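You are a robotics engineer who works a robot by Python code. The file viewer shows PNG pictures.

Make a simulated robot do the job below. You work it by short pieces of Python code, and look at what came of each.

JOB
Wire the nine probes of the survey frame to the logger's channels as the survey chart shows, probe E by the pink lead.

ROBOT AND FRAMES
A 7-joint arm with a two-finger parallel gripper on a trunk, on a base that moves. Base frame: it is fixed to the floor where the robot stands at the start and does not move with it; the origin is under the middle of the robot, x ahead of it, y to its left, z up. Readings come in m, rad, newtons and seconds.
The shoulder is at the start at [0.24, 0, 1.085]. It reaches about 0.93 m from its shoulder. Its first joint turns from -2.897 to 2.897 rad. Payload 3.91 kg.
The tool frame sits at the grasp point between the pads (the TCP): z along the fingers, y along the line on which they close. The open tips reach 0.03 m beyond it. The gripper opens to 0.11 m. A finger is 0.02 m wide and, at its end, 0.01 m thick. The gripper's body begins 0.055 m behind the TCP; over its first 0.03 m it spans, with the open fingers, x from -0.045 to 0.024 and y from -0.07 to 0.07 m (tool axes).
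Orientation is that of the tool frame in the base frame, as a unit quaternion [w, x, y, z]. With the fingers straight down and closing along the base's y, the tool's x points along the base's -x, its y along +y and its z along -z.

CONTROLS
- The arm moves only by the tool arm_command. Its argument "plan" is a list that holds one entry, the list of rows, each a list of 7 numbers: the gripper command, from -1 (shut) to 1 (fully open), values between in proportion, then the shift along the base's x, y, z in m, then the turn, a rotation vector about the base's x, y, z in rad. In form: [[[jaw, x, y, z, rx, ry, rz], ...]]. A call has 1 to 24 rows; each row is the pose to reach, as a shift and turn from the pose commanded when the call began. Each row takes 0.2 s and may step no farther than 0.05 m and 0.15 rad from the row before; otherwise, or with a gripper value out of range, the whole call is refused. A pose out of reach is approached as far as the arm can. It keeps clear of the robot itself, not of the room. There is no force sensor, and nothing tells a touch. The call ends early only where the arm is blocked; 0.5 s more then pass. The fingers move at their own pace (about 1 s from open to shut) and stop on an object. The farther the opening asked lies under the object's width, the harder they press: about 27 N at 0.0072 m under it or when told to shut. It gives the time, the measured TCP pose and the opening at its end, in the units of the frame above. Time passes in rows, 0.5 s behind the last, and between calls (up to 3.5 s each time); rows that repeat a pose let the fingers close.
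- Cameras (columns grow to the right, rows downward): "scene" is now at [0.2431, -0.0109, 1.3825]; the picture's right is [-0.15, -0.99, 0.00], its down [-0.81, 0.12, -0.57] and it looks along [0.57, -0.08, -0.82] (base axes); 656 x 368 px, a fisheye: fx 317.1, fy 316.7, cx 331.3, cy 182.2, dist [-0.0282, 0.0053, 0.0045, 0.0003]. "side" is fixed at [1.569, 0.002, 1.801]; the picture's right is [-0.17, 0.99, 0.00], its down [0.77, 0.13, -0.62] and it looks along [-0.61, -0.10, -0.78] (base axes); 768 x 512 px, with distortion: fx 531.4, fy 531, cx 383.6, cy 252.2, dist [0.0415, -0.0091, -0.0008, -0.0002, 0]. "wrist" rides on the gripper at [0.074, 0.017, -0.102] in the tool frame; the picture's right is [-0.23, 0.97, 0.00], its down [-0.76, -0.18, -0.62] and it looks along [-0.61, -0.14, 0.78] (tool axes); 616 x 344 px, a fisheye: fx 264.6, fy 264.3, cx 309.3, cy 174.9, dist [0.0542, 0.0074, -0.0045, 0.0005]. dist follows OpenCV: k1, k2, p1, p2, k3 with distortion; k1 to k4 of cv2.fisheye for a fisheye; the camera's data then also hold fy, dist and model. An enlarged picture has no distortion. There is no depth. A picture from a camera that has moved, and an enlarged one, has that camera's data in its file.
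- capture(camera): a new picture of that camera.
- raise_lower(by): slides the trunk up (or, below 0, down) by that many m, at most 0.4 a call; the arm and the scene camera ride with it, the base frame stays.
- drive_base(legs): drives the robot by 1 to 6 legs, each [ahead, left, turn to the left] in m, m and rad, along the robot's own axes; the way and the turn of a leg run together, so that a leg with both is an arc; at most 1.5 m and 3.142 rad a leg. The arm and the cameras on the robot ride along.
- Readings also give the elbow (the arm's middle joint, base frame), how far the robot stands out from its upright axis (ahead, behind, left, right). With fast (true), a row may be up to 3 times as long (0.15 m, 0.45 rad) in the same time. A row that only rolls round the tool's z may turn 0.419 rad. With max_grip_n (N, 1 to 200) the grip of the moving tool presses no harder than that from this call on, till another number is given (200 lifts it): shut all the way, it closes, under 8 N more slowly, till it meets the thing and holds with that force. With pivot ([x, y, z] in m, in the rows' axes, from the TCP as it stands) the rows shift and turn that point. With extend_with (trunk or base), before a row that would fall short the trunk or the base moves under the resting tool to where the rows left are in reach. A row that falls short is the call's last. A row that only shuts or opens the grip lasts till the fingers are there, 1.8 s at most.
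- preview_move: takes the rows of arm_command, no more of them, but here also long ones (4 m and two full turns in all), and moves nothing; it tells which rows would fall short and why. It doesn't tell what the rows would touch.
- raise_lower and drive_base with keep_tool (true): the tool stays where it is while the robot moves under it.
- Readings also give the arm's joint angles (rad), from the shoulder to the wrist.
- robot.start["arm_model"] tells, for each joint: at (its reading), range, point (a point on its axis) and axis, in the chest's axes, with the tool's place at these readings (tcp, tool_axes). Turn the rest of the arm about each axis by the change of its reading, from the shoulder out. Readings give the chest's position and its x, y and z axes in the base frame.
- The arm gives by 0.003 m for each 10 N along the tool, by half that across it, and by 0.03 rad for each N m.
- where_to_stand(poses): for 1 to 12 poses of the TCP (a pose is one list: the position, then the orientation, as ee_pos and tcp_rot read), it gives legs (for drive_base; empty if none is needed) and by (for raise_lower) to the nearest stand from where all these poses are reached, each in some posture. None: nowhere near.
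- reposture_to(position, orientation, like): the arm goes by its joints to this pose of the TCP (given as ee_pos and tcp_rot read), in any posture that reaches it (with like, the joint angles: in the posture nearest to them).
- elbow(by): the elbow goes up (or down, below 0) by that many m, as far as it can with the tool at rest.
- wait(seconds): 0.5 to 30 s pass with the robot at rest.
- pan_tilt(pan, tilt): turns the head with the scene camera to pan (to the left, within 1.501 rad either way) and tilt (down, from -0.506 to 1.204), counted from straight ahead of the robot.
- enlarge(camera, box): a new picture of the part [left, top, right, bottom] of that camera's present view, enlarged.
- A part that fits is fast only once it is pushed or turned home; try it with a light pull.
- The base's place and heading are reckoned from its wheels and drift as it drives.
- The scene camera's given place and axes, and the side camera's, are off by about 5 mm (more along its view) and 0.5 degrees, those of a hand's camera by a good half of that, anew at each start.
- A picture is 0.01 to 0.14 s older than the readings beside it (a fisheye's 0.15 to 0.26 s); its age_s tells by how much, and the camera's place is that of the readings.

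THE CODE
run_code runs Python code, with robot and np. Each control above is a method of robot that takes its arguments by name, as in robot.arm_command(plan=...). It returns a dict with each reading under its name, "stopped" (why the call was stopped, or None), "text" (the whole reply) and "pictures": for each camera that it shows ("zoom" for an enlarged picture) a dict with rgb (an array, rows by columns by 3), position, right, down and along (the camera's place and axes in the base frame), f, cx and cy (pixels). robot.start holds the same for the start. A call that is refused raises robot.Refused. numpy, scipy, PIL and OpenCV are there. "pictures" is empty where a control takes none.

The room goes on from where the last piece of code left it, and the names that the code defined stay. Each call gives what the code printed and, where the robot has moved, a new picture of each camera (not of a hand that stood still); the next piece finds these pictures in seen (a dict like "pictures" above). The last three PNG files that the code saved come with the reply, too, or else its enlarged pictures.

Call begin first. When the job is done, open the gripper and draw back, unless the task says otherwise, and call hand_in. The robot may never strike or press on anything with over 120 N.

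Request:
begin()

```text
The code runs in /workdir/runs/start0.
clock: 0.0
ee_pos: [0.5231, 0.0814, 1.1919]
tcp_rot: [0.0, 0.0, 1.0, 0.0]
width: 0.11
joint angles: [1.037, 2.093, -0.881, 2.07, -0.763, 1.819, -1.812]
elbow: [0.4186, -0.2424, 1.2834]
trunk travel left (down, up): [-0.6, 0.082]
robot x, y, heading: [-0.0019, 0.0029, -0.004]
stands out: [0.567, 0.34, 0.34, 0.34]
chest position: [0.14, -0.0002, 1.0855]
chest axes: [[1.0, 0.0, 0.0], [0.0, 1.0, 0.0], [0.0, 0.0, 1.0]]
head pan, tilt: [-0.147, 0.963]
at 0 s; pictures: scene, wrist, side
```

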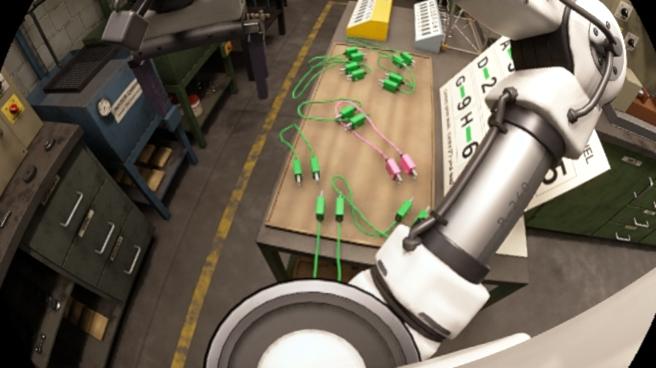

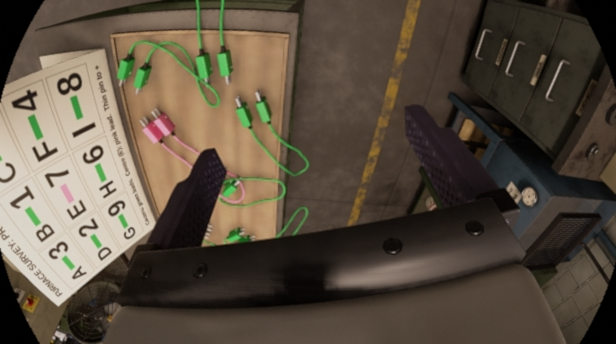

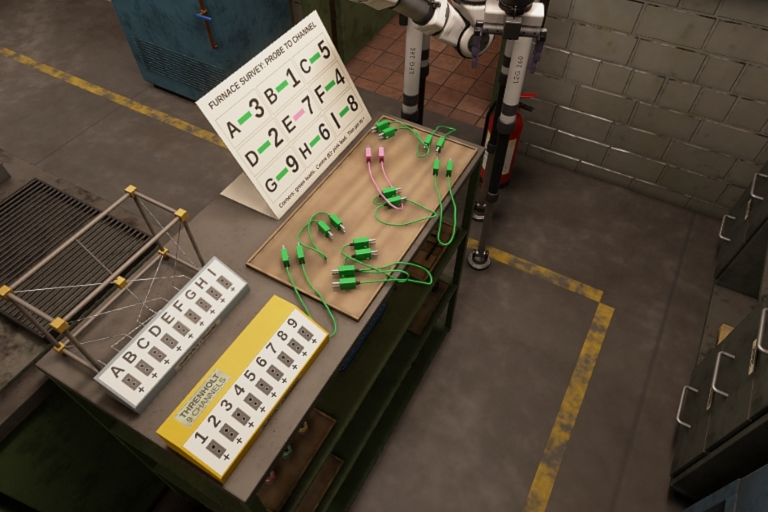

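```python
print(robot.start.keys())
for k,v in robot.start.items():
    if k!='pictures': print(k, v)
for c,p in robot.start['pictures'].items():
    print(c, {k:(v if k!='rgb' else v.shape) for k,v in p.items()})
r=robot.enlarge(camera='side', box=[190,0,390,230])
r2=robot.enlarge(camera='side', box=[80,240,340,490])
r3=robot.enlarge(camera='side', box=[240,100,490,345])
print(r['text'])
print({k:(v if k!='rgb' else v.shape) for k,v in r['pictures']['zoom'].items()})
```

```text
dict_keys(['stopped', 'text', 'clock', 'ee_pos', 'tcp_rot', 'width', 'joint angles', 'elbow', 'trunk travel left (down, up)', 'robot x, y, heading', 'stands out', 'chest position', 'chest axes', 'head pan, tilt', 'pictures', 'arm_model'])
stopped None
text clock: 0.0
ee_pos: [0.5231, 0.0814, 1.1919]
tcp_rot: [0.0, 0.0, 1.0, 0.0]
width: 0.11
joint angles: [1.037, 2.093, -0.881, 2.07, -0.763, 1.819, -1.812]
elbow: [0.4186, -0.2424, 1.2834]
trunk travel left (down, up): [-0.6, 0.082]
robot x, y, heading: [-0.0019, 0.0029, -0.004]
stands out: [0.567, 0.34, 0.34, 0.34]
chest position: [0.14, -0.0002, 1.0855]
chest axes: [[1.0, 0.0, 0.0], [0.0, 1.0, 0.0], [0.0, 0.0, 1.0]]
head pan, tilt: [-0.147, 0.963]
clock 0.0
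ee_pos [0.5231, 0.0814, 1.1919]
tcp_rot [0.0, 0.0, 1.0, 0.0]
width 0.11
joint angles [1.037, 2.093, -0.881, 2.07, -0.763, 1.819, -1.812]
elbow [0.4186, -0.2424, 1.2834]
trunk travel left (down, up) [-0.6, 0.082]
robot x, y, heading [-0.0019, 0.0029, -0.004]
stands out [0.567, 0.34, 0.34, 0.34]
chest position [0.14, -0.0002, 1.0855]
chest axes [[1.0, 0.0, 0.0], [0.0, 1.0, 0.0], [0.0, 0.0, 1.0]]
head pan, tilt [-0.147, 0.963]
arm_model {'at': [1.03655, 2.0923, -0.88157, 2.06926, -0.76219, 1.81916, -1.81113], 'range': [[-2.86234, 2.86234], [-1.15192, 2.16421], [-2.56563, 2.56563], [0.03491, 2.56563], [-2.86234, 2.86234], [-2.00713, 2.00713], [-3.00197, 3.00197]], 'point': [[0.1, 0.0, 0.1], [0.1, 0.0, 0.0], [0.1477, -0.0806, 0.0538], [0.2767, -0.2452, 0.1988], [0.3254, -0.1486, 0.2519], [0.3819, 0.0819, 0.3121], [0.3819, 0.0819, 0.2421]], 'axis': [[0.0, 0.0, -1.0], [-0.8607, -0.5092, 0.0], [0.4415, -0.7462, 0.4982], [-0.7431, 0.0072, 0.6692], [0.2306, 0.9414, 0.246], [-0.9713, 0.238, -0.0002], [0.0002, 0.0002, -1.0]], 'slides': [False, False, False, False, False, False, False], 'tcp': [0.3819, 0.0819, 0.1071], 'tool_axes': [[-1.0, -0.0001, -0.0002], [-0.0001, 1.0, 0.0002], [0.0002, 0.0002, -1.0]]}
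scene {'position': array([ 0.2431, -0.0109,  1.3825]), 'right': array([-0.1467, -0.9892,  0.    ]), 'down': array([-0.8119,  0.1204, -0.5713]), 'along': array([ 0.5651, -0.0838, -0.8207]), 'f': 317.1, 'cx': 331.3, 'cy': 182.2, 'fy': 316.7, 'dist': array([-0.0282,  0.0053,  0.0045,  0.0003]), 'model': 'fisheye', 'age_s': 0.185, 'rgb': (368, 656, 3)}
wrist {'position': array([0.4481, 0.0999, 1.2933]), 'right': array([ 2.269e-01,  9.740e-01, -2.000e-04]), 'down': array([ 0.7616, -0.1773,  0.6233]), 'along': array([ 0.6071, -0.1416, -0.782 ]), 'f': 264.6, 'cx': 309.3, 'cy': 174.9, 'fy': 264.3, 'dist': array([ 0.0542,  0.0074, -0.0045,  0.0005]), 'model': 'fisheye', 'age_s': 0.194, 'rgb': (344, 616, 3)}
side {'position': array([1.569, 0.002, 1.801]), 'right': array([-0.1654,  0.9862,  0.    ]), 'down': array([ 0.7712,  0.1293, -0.6233]), 'along': array([-0.6148, -0.1031, -0.782 ]), 'f': 531.4, 'cx': 383.6, 'cy': 252.2, 'fy': 531.0, 'dist': array([ 0.0415, -0.0091, -0.0008, -0.0002,  0.    ]), 'model': 'radial', 'age_s': 0.02, 'rgb': (512, 768, 3)}
2.25 times; it has an f, cx and cy of its own
{'position': array([1.569, 0.002, 1.801]), 'right': array([-0.1654,  0.9862,  0.    ]), 'down': array([ 0.7712,  0.1293, -0.6233]), 'along': array([-0.6148, -0.1031, -0.782 ]), 'f': 1193.6, 'cx': 592.9, 'cy': 561.3, 'age_s': 0.02, 'rgb': (512, 768, 3)}
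at 0 s; pictures: 002_zoom.png, 003_zoom.png, 004_zoom.png
```

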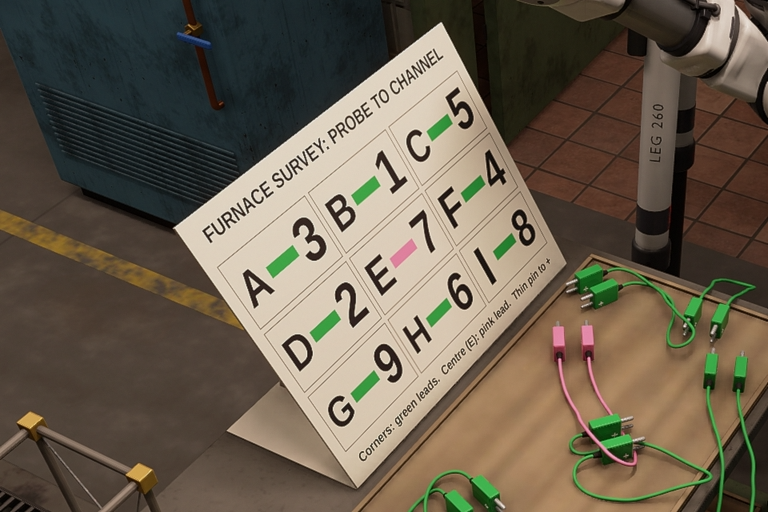

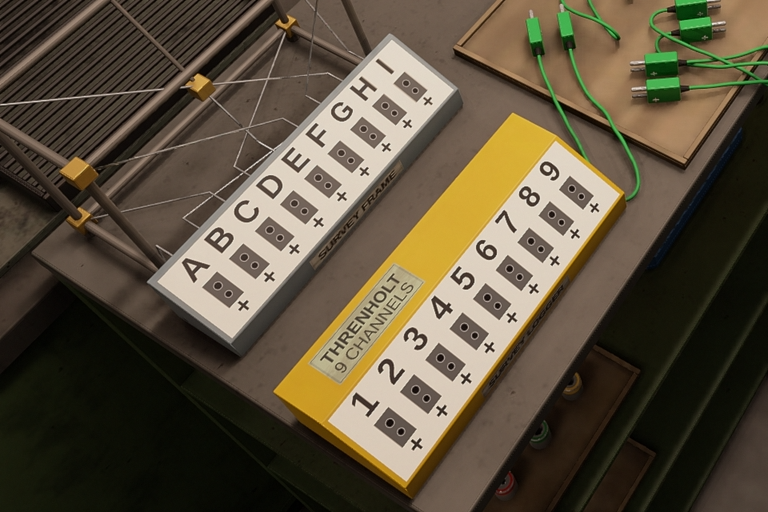

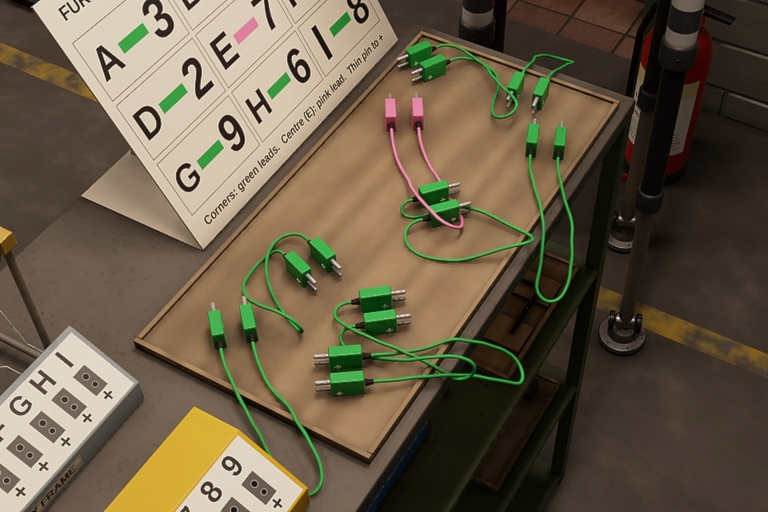

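```python
import time, datetime, cv2
from PIL import Image
from scipy.spatial.transform import Rotation as Rot
np.set_printoptions(precision=4, suppress=True)
def camR(p): return np.array([p['right'],p['down'],p['along']]).T
def Kof(p): return np.array([[p['f'],0,p['cx']],[0,p.get('fy',p['f']),p['cy']],[0,0,1.]])
def ray(p,u,v):
    K=Kof(p); pt=np.array([[[u,v]]],float)
    m=p.get('model')
    if m=='fisheye':
        x=(u-p['cx'])/p['f']; y=(v-p['cy'])/p['fy']; td=np.hypot(x,y); th=td; k=p['dist']
        for i in range(20):
            f=th*(1+k[0]*th**2+k[1]*th**4+k[2]*th**6+k[3]*th**8)-td
            d=1+3*k[0]*th**2+5*k[1]*th**4+7*k[2]*th**6+9*k[3]*th**8
            th-=f/d
        s=np.sin(th)/td if td>1e-9 else 1
        d=np.array([x*s,y*s,np.cos(th)])
    elif m=='radial':
        q=cv2.undistortPoints(pt,K,np.array(p['dist']))[0,0]; d=np.array([q[0],q[1],1])
    else:
        d=np.array([(u-p['cx'])/p['f'],(v-p['cy'])/p.get('fy',p['f']),1])
    d=camR(p)@d
    return np.array(p['position'],float), d/np.linalg.norm(d)
def proj(p,X):
    X=np.atleast_2d(np.array(X,float)); c=(X-p['position'])@camR(p); m=p.get('model')
    if m=='fisheye':
        r=np.hypot(c[:,0],c[:,1]); th=np.arctan2(r,c[:,2]); k=p['dist']
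        td=th*(1+k[0]*th**2+k[1]*th**4+k[2]*th**6+k[3]*th**8)
        s=td/np.maximum(r,1e-12)
        o=np.stack([p['cx']+p['f']*c[:,0]*s,p['cy']+p['fy']*c[:,1]*s],1)
    elif m=='radial':
        o=cv2.projectPoints(c.reshape(-1,1,3),np.zeros(3),np.zeros(3),Kof(p),np.array(p['dist']))[0][:,0]
    else:
        o=np.stack([p['cx']+p['f']*c[:,0]/c[:,2],p['cy']+p.get('fy',p['f'])*c[:,1]/c[:,2]],1)
    return o
def onz(p,u,v,z):
    o,d=ray(p,u,v); return o+d*(z-o[2])/d[2]
def tri(obs):
    A=np.zeros((3,3)); b=np.zeros(3); rs=[]
    for p,u,v in obs:
        o,d=ray(p,u,v); M=np.eye(3)-np.outer(d,d); A+=M; b+=M@o; rs.append((o,M))
    X=np.linalg.solve(A,b)
    return X,[round(float(np.linalg.norm(M@(X-o))),4) for o,M in rs]
S0=robot.start['pictures']
for name,a,b in [('tray corner near left',(482,140),(264,226)),('tray far left',(359,319),(333,42)),('tray far right',(246,264),(433,55)),('pink',(381,153),(394,169))]:
    print(name, tri([(S0['side'],*a),(S0['scene'],*b)]))
robot.enlarge(camera='side', box=[270,200,400,300])
robot.enlarge(camera='side', box=[350,110,480,230])
robot.enlarge(camera='side', box=[170,370,300,480])
```

```text
tray corner near left (array([0.4862, 0.0676, 0.9279]), [0.0037, 0.0037])
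tray far left (array([ 1.0463, -0.1343,  0.9197]), [0.0006, 0.0006])
tray far right (array([ 0.9511, -0.3992,  0.9206]), [0.008, 0.008])
pink (array([ 0.5706, -0.1739,  0.9246]), [0.0021, 0.0021])
at 0 s; pictures: 005_zoom.png, 006_zoom.png, 007_zoom.png
```

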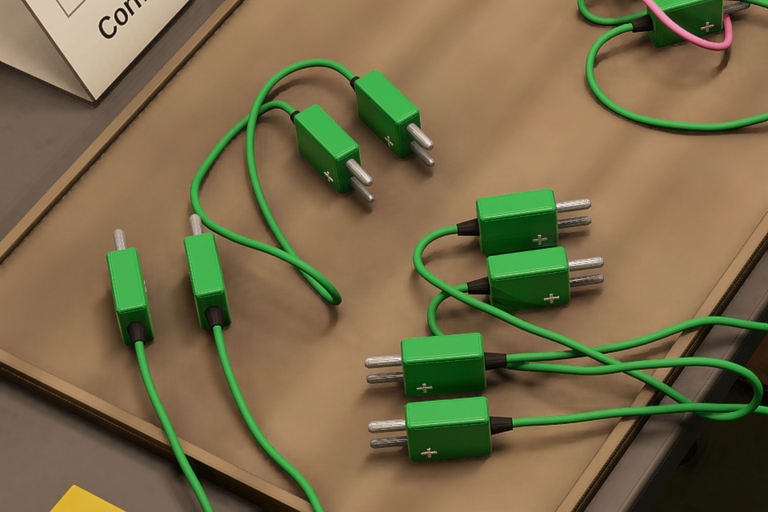

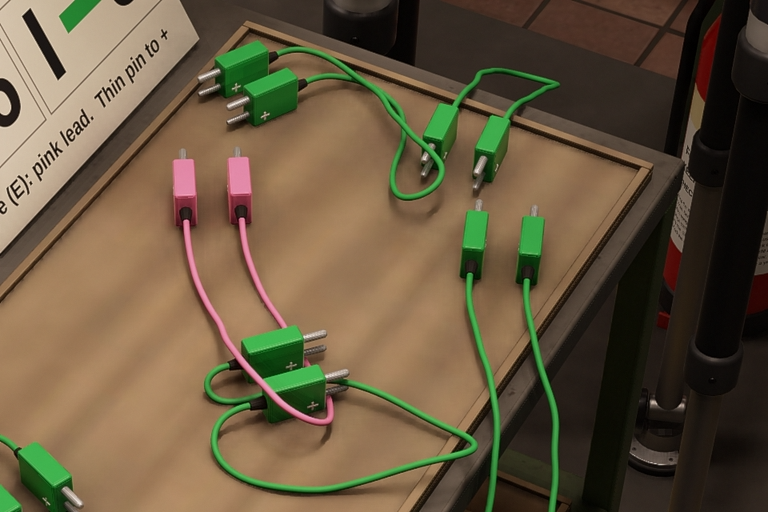

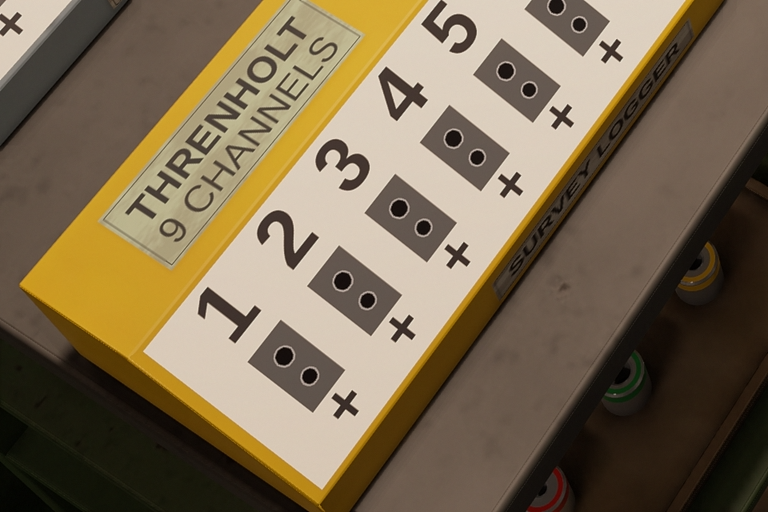

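```python
sd=S0['side']; sc=S0['scene']
for n,(u,v) in dict(b_nl=(497,131),b_fl=(245,503),b_fr=(37,365)).items(): print(n,onz(sd,u,v,0.91))
for n,(u,v) in dict(foot=(480,262),foot2=(480,213),cab1=(670,492),cab2=(715,290),wall=(715,220),wall2=(520,150),line1=(605,305),line2=(535,510),benchleg=(450,330),ext=(497,185)).items(): print(n,onz(sd,u,v,0.0))
for n,(u,v) in dict(cab=(105,350),cab2=(152,255),blue=(168,218),green=(203,148),line=(180,360),line2=(330,5)).items(): print('sc',n,onz(sc,u,v,0.0))
for n,(u,v) in dict(s1=(217,450),s9=(306,333),sA=(131,382),sI=(224,283)).items(): print(n,onz(sd,u,v,0.95))
r=robot.pan_tilt(pan=0.7,tilt=0.75)
print(r['text'])
```

```text
b_nl [0.4209 0.1093 0.91  ]
b_fl [ 1.3935 -0.2446  0.91  ]
b_fr [ 1.2298 -0.6899  0.91  ]
foot [0.1379 0.179  0.    ]
foot2 [-0.1476  0.1635  0.    ]
cab1 [0.9573 0.8135 0.    ]
cab2 [0.1251 1.1195 0.    ]
wall [-0.2742  1.2002 -0.    ]
wall2 [-0.6185  0.3396  0.    ]
line1 [0.2732 0.6804 0.    ]
line2 [1.0845 0.3966 0.    ]
benchleg [0.4912 0.0822 0.    ]
ext [-0.3446  0.2337  0.    ]
sc cab [0.3531 1.1106 0.    ]
sc cab2 [0.875 0.838 0.   ]
sc blue [1.0903 0.762  0.    ]
sc green [1.566  0.5936 0.    ]
sc line [0.3341 0.6602 0.    ]
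sc line2 [ 3.4935 -0.4788  0.    ]
s1 [ 1.3349 -0.3022  0.95  ]
s9 [ 1.1094 -0.2186  0.95  ]
sA [ 1.2494 -0.4866  0.95  ]
sI [ 1.0273 -0.4044  0.95  ]
clock: 1.6
ee_pos: [0.5231, 0.0814, 1.1919]
tcp_rot: [0.0, 0.0, 1.0, 0.0]
width: 0.11
joint angles: [1.037, 2.093, -0.881, 2.07, -0.763, 1.819, -1.812]
elbow: [0.4186, -0.2424, 1.2834]
trunk travel left (down, up): [-0.6, 0.082]
robot x, y, heading: [-0.0019, 0.0029, -0.004]
stands out: [0.567, 0.34, 0.34, 0.34]
chest position: [0.14, -0.0002, 1.0855]
chest axes: [[1.0, 0.0, 0.0], [0.0, 1.0, 0.0], [0.0, 0.0, 1.0]]
head pan, tilt: [0.698, 0.752]
at 2 s; pictures: scene, wrist, side
```

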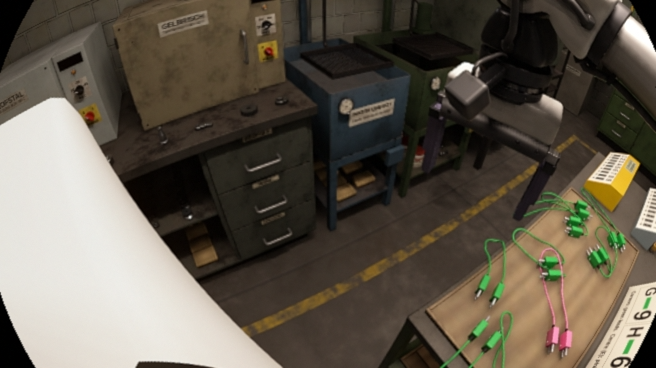

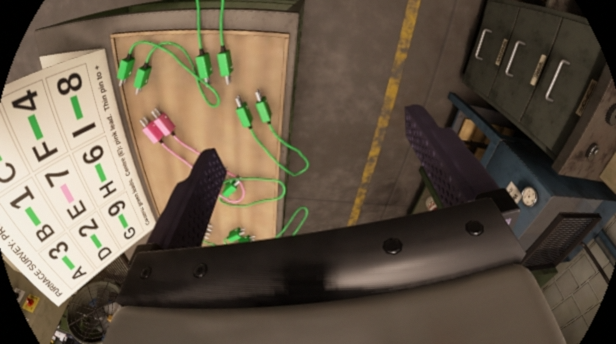

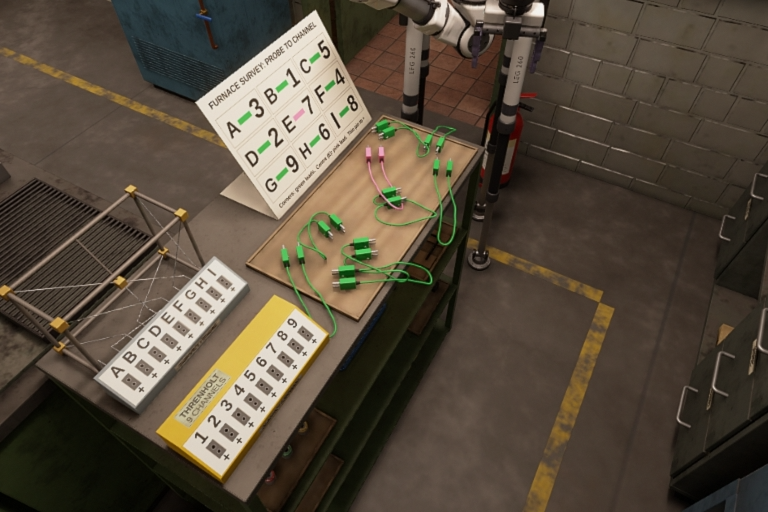

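```python
robot.enlarge(camera='side', box=[360,0,640,290])
r=robot.pan_tilt(pan=1.5,tilt=1.1)
p=robot.capture(camera='scene')['pictures']['scene']
Image.fromarray(p['rgb']).resize((1312,736)).save('a.png')
z=robot.enlarge(camera='side', box=[360,0,640,290])['pictures']['zoom']
Image.fromarray(z['rgb']).save('b.png')
```

```text
at 3 s; pictures: scene, wrist, side, a.png, b.png
```

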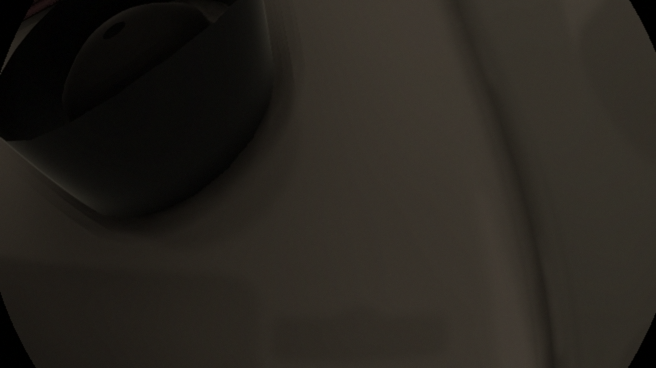

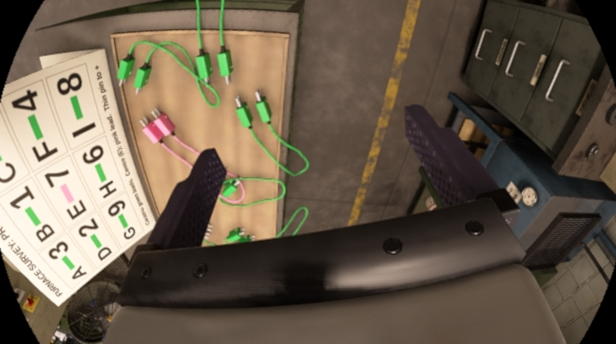

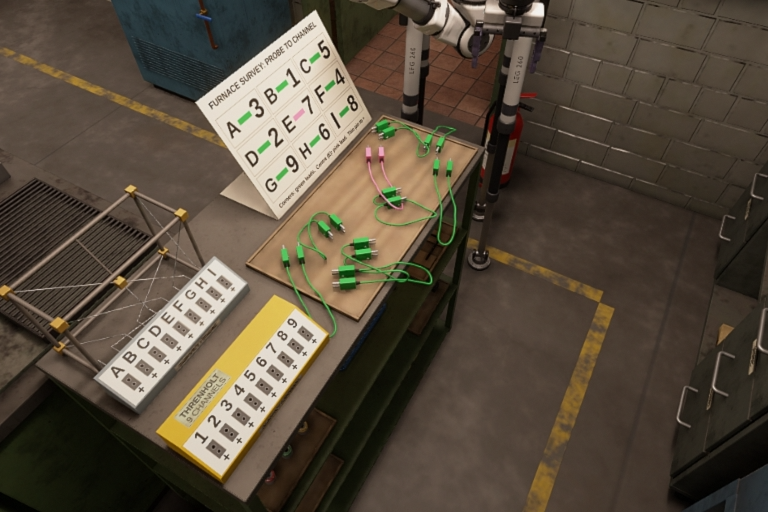

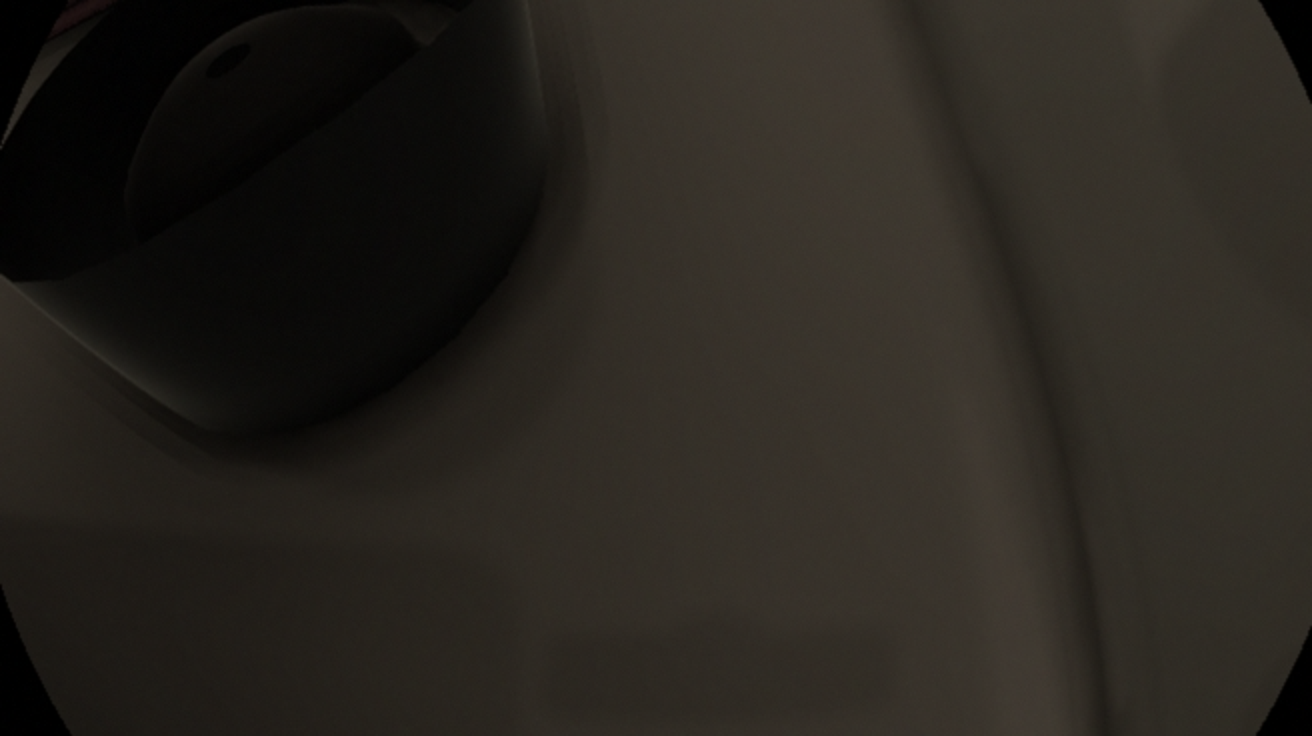

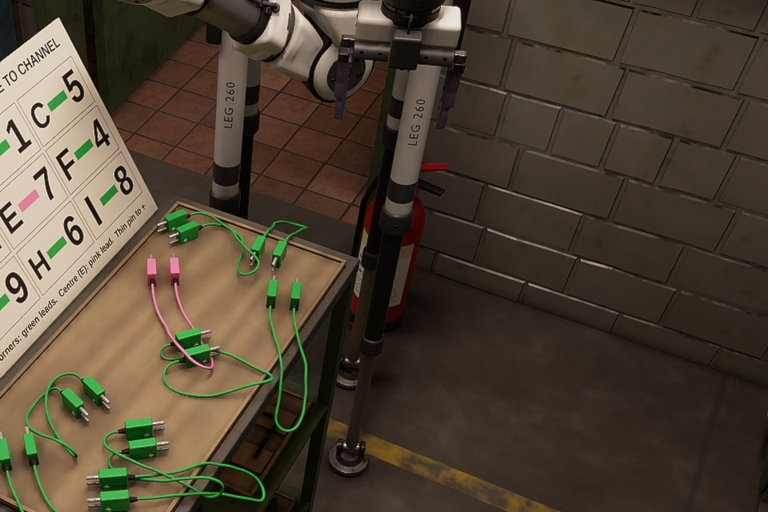

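```python
r=robot.pan_tilt(pan=0.0,tilt=0.9)
e=np.array([np.cos(np.radians(-20)),np.sin(np.radians(-20)),0]); n_=np.array([-e[1],e[0],0])
def en(X): return np.array([X@e,X@n_,X[2]])
X,res=tri([(z,359,261),(sc,257,236)]); print(X,res,en(X))
X,res=tri([(z,359,261),(S0['wrist'],304,10)]); print(X,res,en(X))
for u,v in [(385,333),(400,322),(415,270),(600,330),(750,378)]:
    X=onz(z,u,v,0); print(X,en(X))
for u,v in [(672,497),(712,290),(680,420),(712,393),(750,350)]:
    print(en(onz(sd,u,v,0)), en(onz(sd,u,v,0.2)), en(onz(sd,u,v,0.45)))
pp=seen['scene']
```

```text
[0.4835 0.0826 0.8995] [0.001, 0.001] [0.4261 0.243  0.8995]
[0.4707 0.0857 0.8889] [0.0012, 0.0012] [0.413  0.2415 0.8889]
[-0.317  0.248 -0.   ] [-0.3827  0.1246 -0.    ]
[-0.3662  0.2868  0.    ] [-0.4422  0.1443  0.    ]
[-0.5873  0.3245  0.    ] [-0.6628  0.1041  0.    ]
[-0.4243  0.8191  0.    ] [-0.6789  0.6246  0.    ]
[-0.3074  1.1817  0.    ] [-0.693   1.0053  0.    ]
[0.6335 1.1    0.    ] [0.7268 1.0376 0.2   ] [0.8434 0.9597 0.45  ]
[-0.2594  1.0845  0.    ] [-0.067   1.0239  0.2   ] [0.1736 0.9481 0.45  ]
[0.3647 1.0762 0.    ] [0.4878 1.0165 0.2   ] [0.6418 0.9419 0.45  ]
[0.2073 1.1542 0.    ] [0.348  1.0858 0.2   ] [0.5238 1.0003 0.45  ]
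[-0.0413  1.2475  0.    ] [0.1269 1.1688 0.2   ] [0.3372 1.0704 0.45  ]
at 5 s; pictures: scene, wrist, side
```

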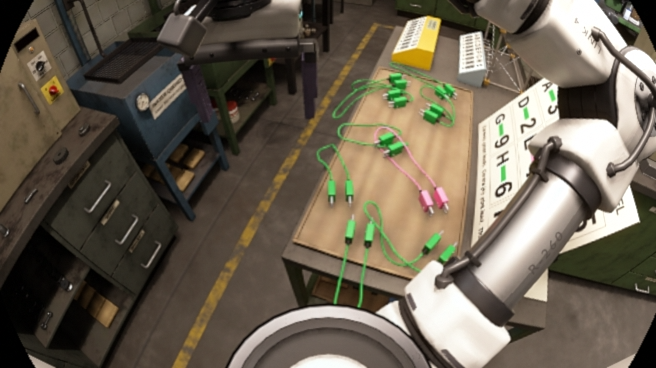

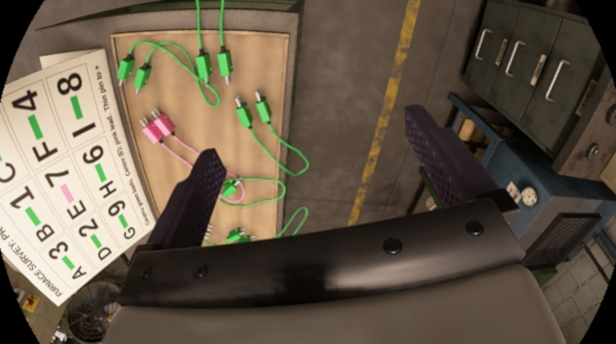

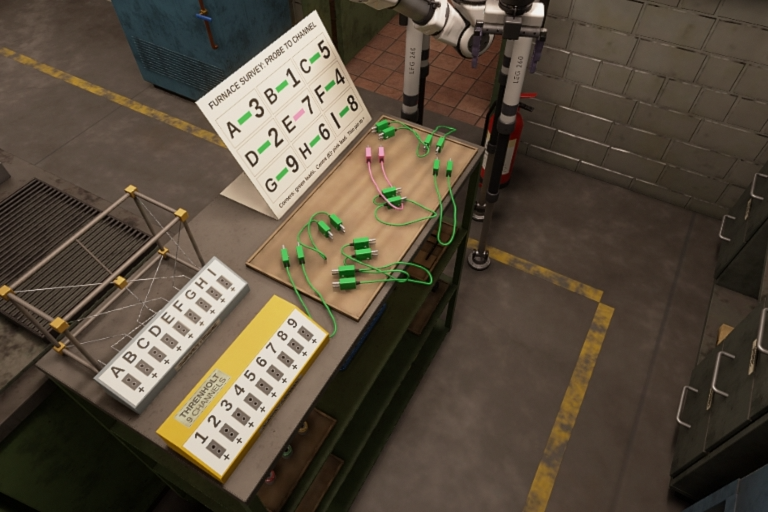

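```python
r=robot.drive_base(legs=[[0.24,0.592,0.0]])
print(r['text'])
if not r['stopped']:
    r=robot.drive_base(legs=[[0,0,-1.92-r['robot x, y, heading'][2]]])
    print(r['text'])
```

```text
clock: 10.3
ee_pos: [0.7685, 0.6863, 1.1924]
tcp_rot: [0.0, 0.003, 1.0, 0.0]
width: 0.11
joint angles: [1.037, 2.093, -0.881, 2.07, -0.763, 1.819, -1.812]
elbow: [0.659, 0.3584, 1.2837]
trunk travel left (down, up): [-0.6, 0.082]
robot x, y, heading: [0.2458, 0.6081, -0.0]
stands out: [0.567, 0.34, 0.34, 0.34]
chest position: [0.3848, 0.6076, 1.0849]
chest axes: [[1.0, -0.0078, 0.0001], [0.0078, 1.0, 0.0003], [-0.0001, -0.0003, 1.0]]
head pan, tilt: [-0.002, 0.901]
clock: 15.3
ee_pos: [0.1385, 0.0909, 1.192]
tcp_rot: [0.001, 0.822, 0.569, 0.001]
width: 0.11
joint angles: [1.037, 2.093, -0.881, 2.07, -0.763, 1.819, -1.812]
elbow: [-0.1306, 0.3042, 1.285]
trunk travel left (down, up): [-0.6, 0.082]
robot x, y, heading: [0.2452, 0.6093, -1.931]
stands out: [0.567, 0.34, 0.34, 0.34]
chest position: [0.1968, 0.477, 1.0847]
chest axes: [[-0.3516, -0.9361, 0.0], [0.9361, -0.3516, 0.0002], [-0.0002, 0.0001, 1.0]]
head pan, tilt: [-0.002, 0.901]
at 15 s; pictures: scene, wrist, side
```

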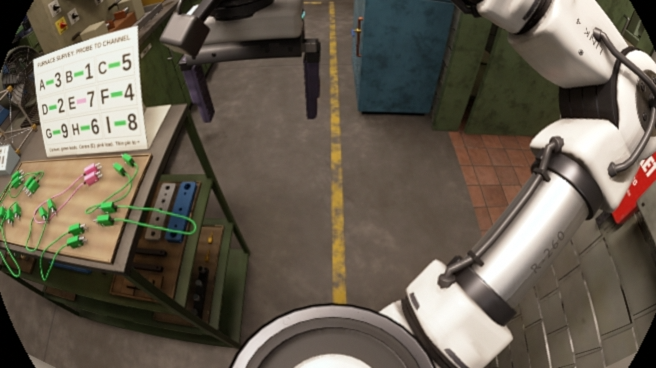

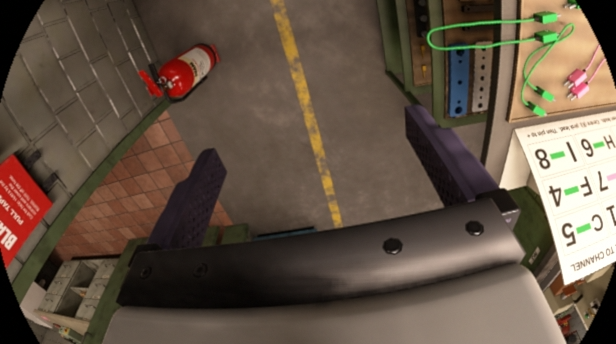

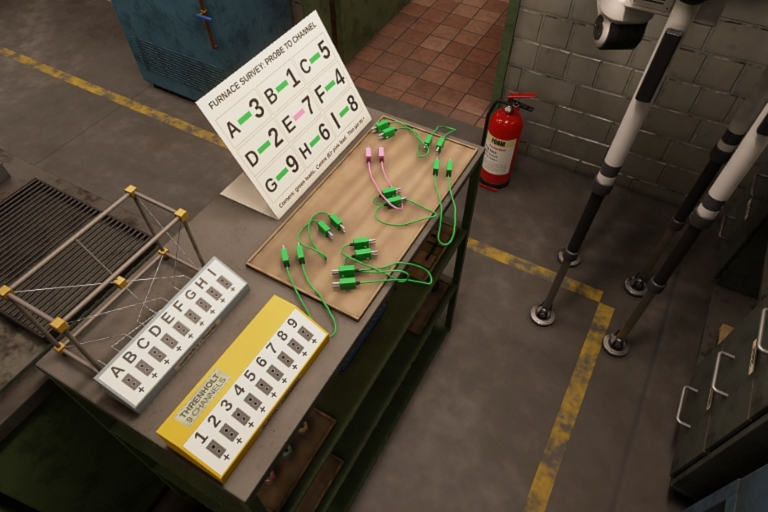

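```python
sd=seen['side']
F=np.array([onz(sd,u,v,0.01) for u,v in [(542,316),(615,345),(568,257),(635,286)]]); print([en(f) for f in F], en(F.mean(0)), en(np.array([0.2452,0.6093,0])))
# handles: side vs scene(pp)
for a,b in [((679,421),(143,266)),((686,387),(160,245)),((713,391),(113,251)),((720,352),(135,229)),((752,374),(87,211)),((757,328),(110,180))]:
    X,res=tri([(sd,*a),(pp,*b)]); print(en(X),res)
    X,res=tri([(sd,*a),(pp,*b)]); 
am=robot.start['arm_model']
AT=np.array(am['at']); RNG=np.array(am['range']); PT=np.array(am['point']); AX=np.array(am['axis']); AX/=np.linalg.norm(AX,axis=1)[:,None]
TCP0=np.array(am['tcp']); TR0=np.array(am['tool_axes']).T
def rotv(a,t):
    K=np.array([[0,-a[2],a[1]],[a[2],0,-a[0]],[-a[1],a[0],0]]); return np.eye(3)+np.sin(t)*K+(1-np.cos(t))*K@K
def fk(q,full=False):
    R=np.eye(3); t=np.zeros(3); P=[];A=[]
    for i in range(7):
        P.append(R@PT[i]+t); A.append(R@AX[i])
        Ri=rotv(AX[i],q[i]-AT[i]); ti=PT[i]-Ri@PT[i]
        t=R@ti+t; R=R@Ri
    p=R@TCP0+t; Rt=R@TR0
    return (p,Rt,np.array(P),np.array(A)) if full else (p,Rt)
print(fk(np.zeros(7),True))
robot.enlarge(camera='side', box=[620,170,768,512])
```

```text
[array([0.2041, 0.533 , 0.01  ]), array([0.1916, 0.8113, 0.01  ]), array([-0.1327,  0.5315,  0.01  ]), array([-0.1191,  0.812 ,  0.01  ])] [0.036 0.672 0.01 ] [0.022  0.6564 0.    ]
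[2.2406 0.1046 3.7386] [0.3682, 0.3682]
[ 2.3316 -0.0366  3.8426] [0.4573, 0.4573]
[2.3575 0.1001 3.5117] [0.2831, 0.2831]
[ 2.7791 -0.1409  4.0313] [0.3833, 0.3833]
[ 2.7563 -0.0917  3.5874] [0.114, 0.114]
[ 4.9977 -0.9921  5.8137] [0.0943, 0.0943]
(array([ 0.1001, -0.0001, -0.9251]), array([[-1.    , -0.0002,  0.0001],
       [-0.0002,  1.    , -0.0001],
       [-0.0001, -0.0001, -1.    ]]), array([[ 0.1   ,  0.    ,  0.1   ],
       [ 0.1   ,  0.    ,  0.    ],
       [ 0.1   ,  0.    , -0.108 ],
       [ 0.1353,  0.    , -0.36  ],
       [ 0.1   , -0.    , -0.4753],
       [ 0.1001, -0.    , -0.7201],
       [ 0.1001, -0.    , -0.7901]]), array([[ 0.    ,  0.    , -1.    ],
       [-0.    , -1.    ,  0.    ],
       [ 0.    ,  0.    , -1.    ],
       [ 0.0001, -1.    ,  0.    ],
       [ 0.0001, -0.0001, -1.    ],
       [ 0.0001, -1.    ,  0.    ],
       [ 0.0001, -0.0001, -1.    ]]))
at 15 s; pictures: 020_zoom.png
```

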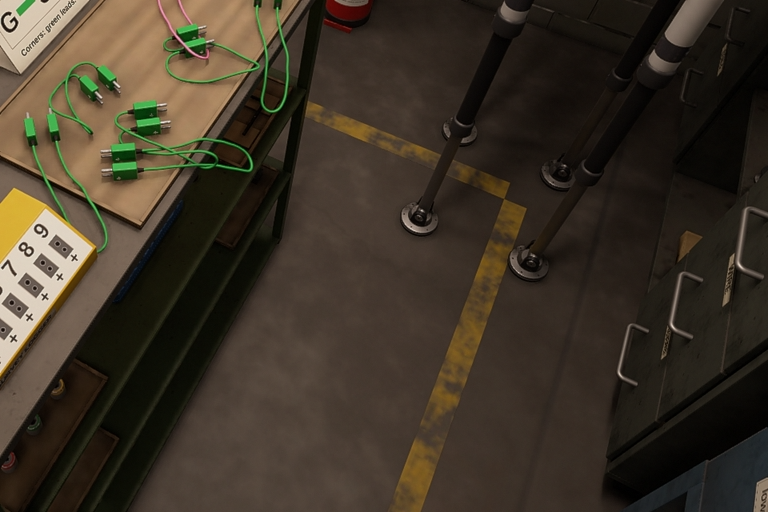

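```python
r=robot.drive_base(legs=[[0.025,0.0,0.011]])
print(r['robot x, y, heading'], r['stopped'])
r=robot.drive_base(legs=[[0.0,0.45,0.0]])
print(r['robot x, y, heading'], r['stopped'], en(np.array(list(r['robot x, y, heading'][:2])+[0])))
```

```text
[0.2351, 0.5855, -1.919] None
[0.6615, 0.4264, -1.928] None [0.4758 0.6269 0.    ]
at 21 s; pictures: scene, wrist, side
```

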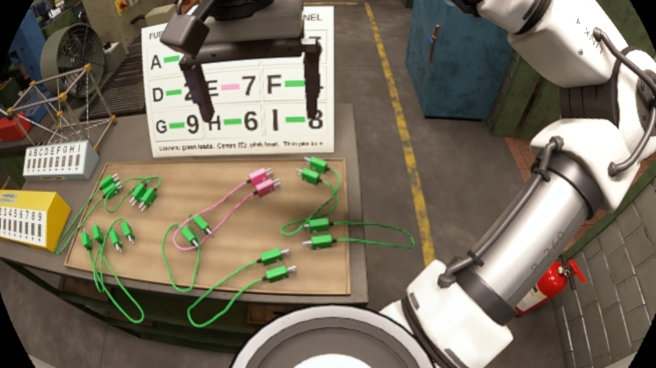

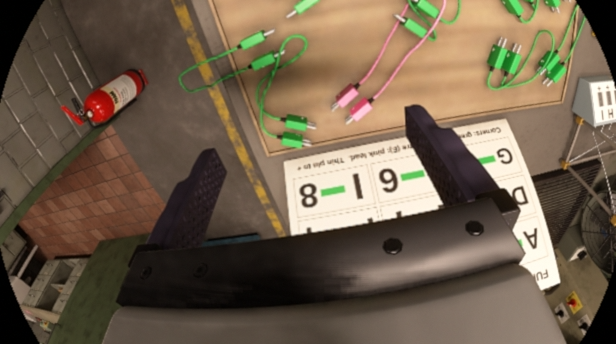

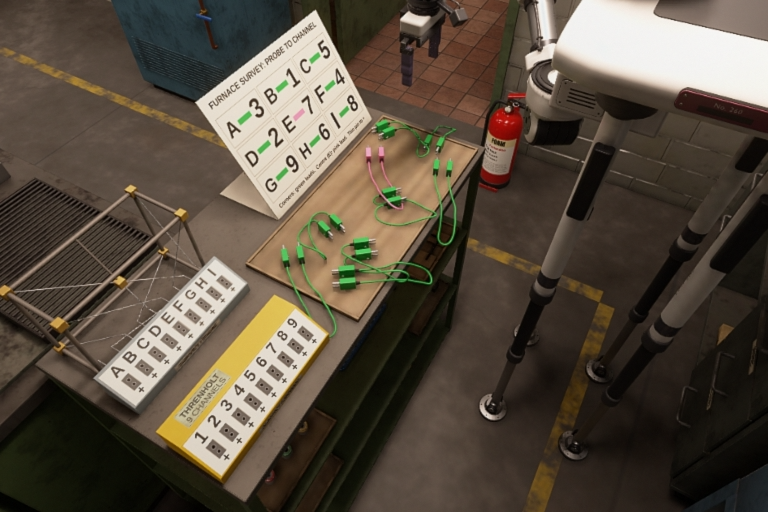

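```python
lib = r'''
import cv2, numpy as np, time
from PIL import Image
from scipy.spatial.transform import Rotation as Rot
BA=np.radians(-20); RB=np.array([[np.cos(BA),-np.sin(BA),0],[np.sin(BA),np.cos(BA),0],[0,0,1]])  # bench->base
def toB(X): return np.asarray(X,float)@RB
def toW(X): return np.asarray(X,float)@RB.T
def pB(p):
    q=dict(p)
    for k in ('position','right','down','along'): q[k]=toB(p[k])
    return q
def zoom(cam,box): return pB(robot.enlarge(camera=cam,box=[int(round(b)) for b in box])['pictures']['zoom'])
def cap(cam): return pB(robot.capture(camera=cam)['pictures'][cam])
def topview(ps,z,e0,e1,n0,n1,res=0.0006,grid=0.05):
    if isinstance(ps,dict): ps=[ps]
    W=int((e1-e0)/res); H=int((n1-n0)/res)
    E,N=np.meshgrid(e1-np.arange(W)*res,n0+np.arange(H)*res)
    X=np.stack([E.ravel(),N.ravel(),np.full(E.size,z)],1)
    out=np.zeros((H,W,3),np.uint8)
    for p in ps:
        uv=proj(p,X).reshape(H,W,2).astype(np.float32); h,w=p['rgb'].shape[:2]
        m=(uv[...,0]>=0)&(uv[...,0]<w-1)&(uv[...,1]>=0)&(uv[...,1]<h-1)
        im=cv2.remap(p['rgb'],uv[...,0],uv[...,1],cv2.INTER_LINEAR); out[m]=im[m]
    if grid:
        ov=out.copy()
        for ee in np.arange(np.ceil(e0/grid)*grid,e1,grid):
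            c=int(round((e1-ee)/res)); cv2.line(ov,(c,0),(c,H),(255,255,255),1); cv2.putText(out,'%.2f'%ee,(c+2,12),0,0.4,(255,255,0),1); cv2.putText(ov,'%.2f'%ee,(c+2,12),0,0.4,(255,255,0),1)
        for nn in np.arange(np.ceil(n0/grid)*grid,n1,grid):
            c=int(round((nn-n0)/res)); cv2.line(ov,(0,c),(W,c),(255,255,255),1); cv2.putText(out,'%.2f'%nn,(2,c-2),0,0.4,(255,255,0),1); cv2.putText(ov,'%.2f'%nn,(2,c-2),0,0.4,(255,255,0),1)
        out=cv2.addWeighted(out,0.75,ov,0.25,0)
    return out
def save(im,name): Image.fromarray(im['rgb'] if isinstance(im,dict) else im).save(name+'.png')
'''
exec(lib)
za=zoom('side',[240,195,450,345]); zb=zoom('side',[320,100,500,255])
save(topview([za,zb],0.925,0.3,1.2,-0.1,0.36,res=0.0007),'a')
sc1=cap('scene')
z1=zoom('scene',[50,150,230,330]); z2=zoom('scene',[200,140,430,320])
save(topview([z1,z2],0.925,0.3,1.2,-0.1,0.36,res=0.0007),'b')
```

```text
at 21 s; pictures: a.png, b.png
```

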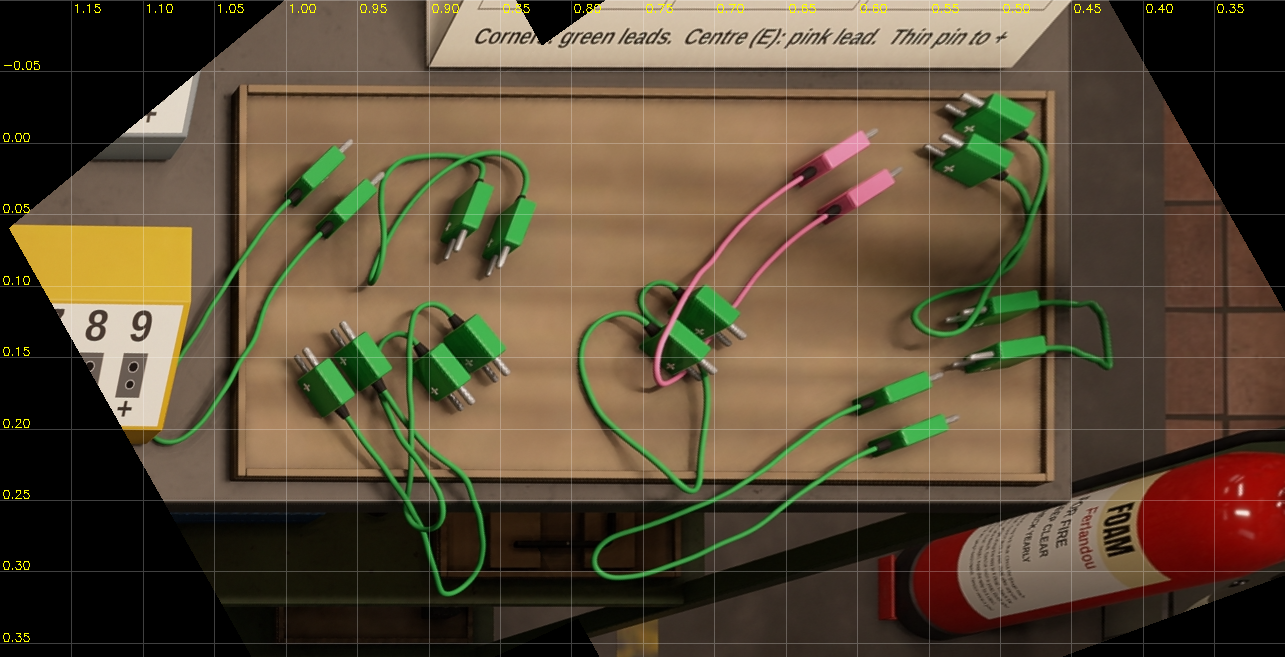

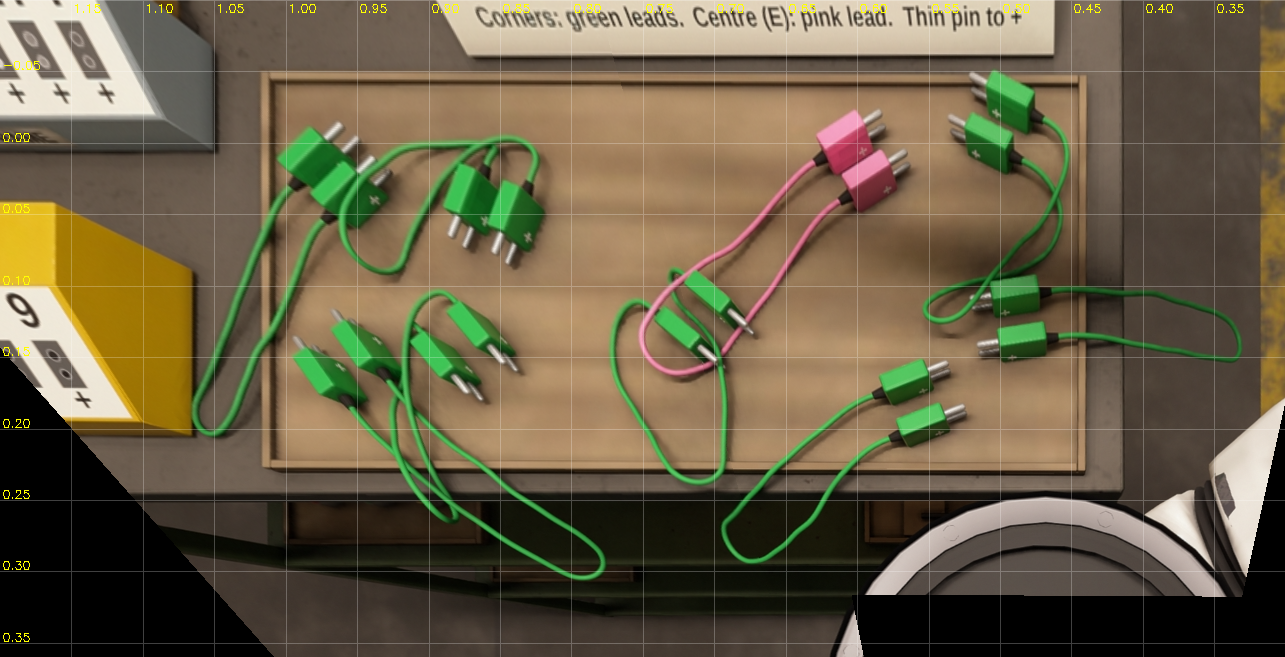

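```python
r=robot.drive_base(legs=[[-0.008,0.52,0.008]])
print(r['robot x, y, heading'], r['stopped'], toB(list(r['robot x, y, heading'][:2])+[0]))
r=robot.pan_tilt(pan=0.45,tilt=0.85)
print(r['text'])
```

```text
[1.1313, 0.262, -1.924] None [0.9735 0.6331 0.    ]
clock: 26.4
ee_pos: [1.033, -0.2565, 1.1924]
tcp_rot: [-0.001, 0.82, 0.572, 0.001]
width: 0.11
joint angles: [1.037, 2.093, -0.881, 2.07, -0.763, 1.819, -1.812]
elbow: [0.7631, -0.0446, 1.2813]
trunk travel left (down, up): [-0.6, 0.082]
robot x, y, heading: [1.1315, 0.262, -1.924]
stands out: [0.567, 0.34, 0.34, 0.34]
chest position: [1.0872, 0.1306, 1.0845]
chest axes: [[-0.3439, -0.939, 0.0], [0.939, -0.3439, 0.0], [0.0, 0.0, 1.0]]
head pan, tilt: [0.449, 0.85]
at 26 s; pictures: scene, wrist, side
```

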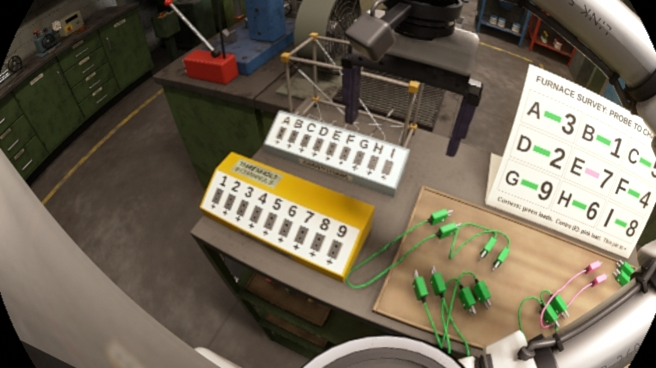

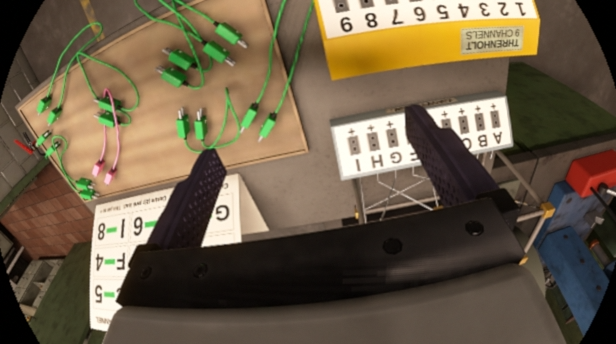

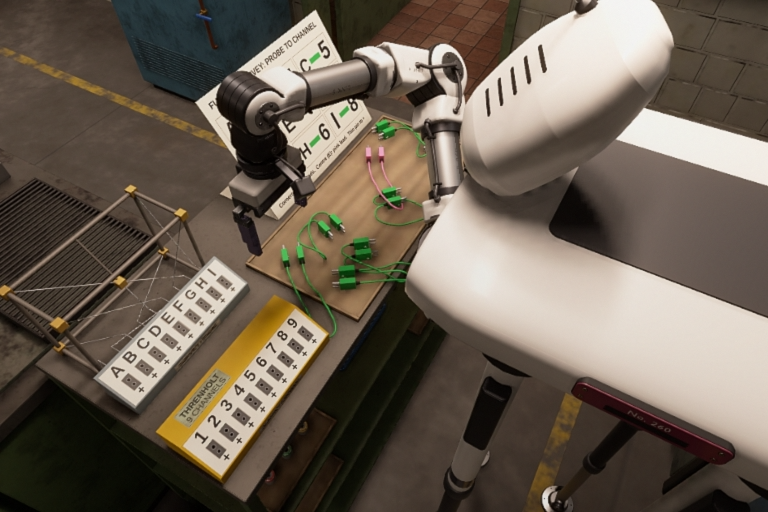

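```python
zs=zoom('scene',[190,20,430,290]); save(zs,'a')
zd=zoom('side',[0,170,340,490]); save(zd,'b')
zw=zoom('wrist',[300,0,570,270]); save(zw,'c')
```

```text
at 26 s; pictures: a.png, b.png, c.png
```

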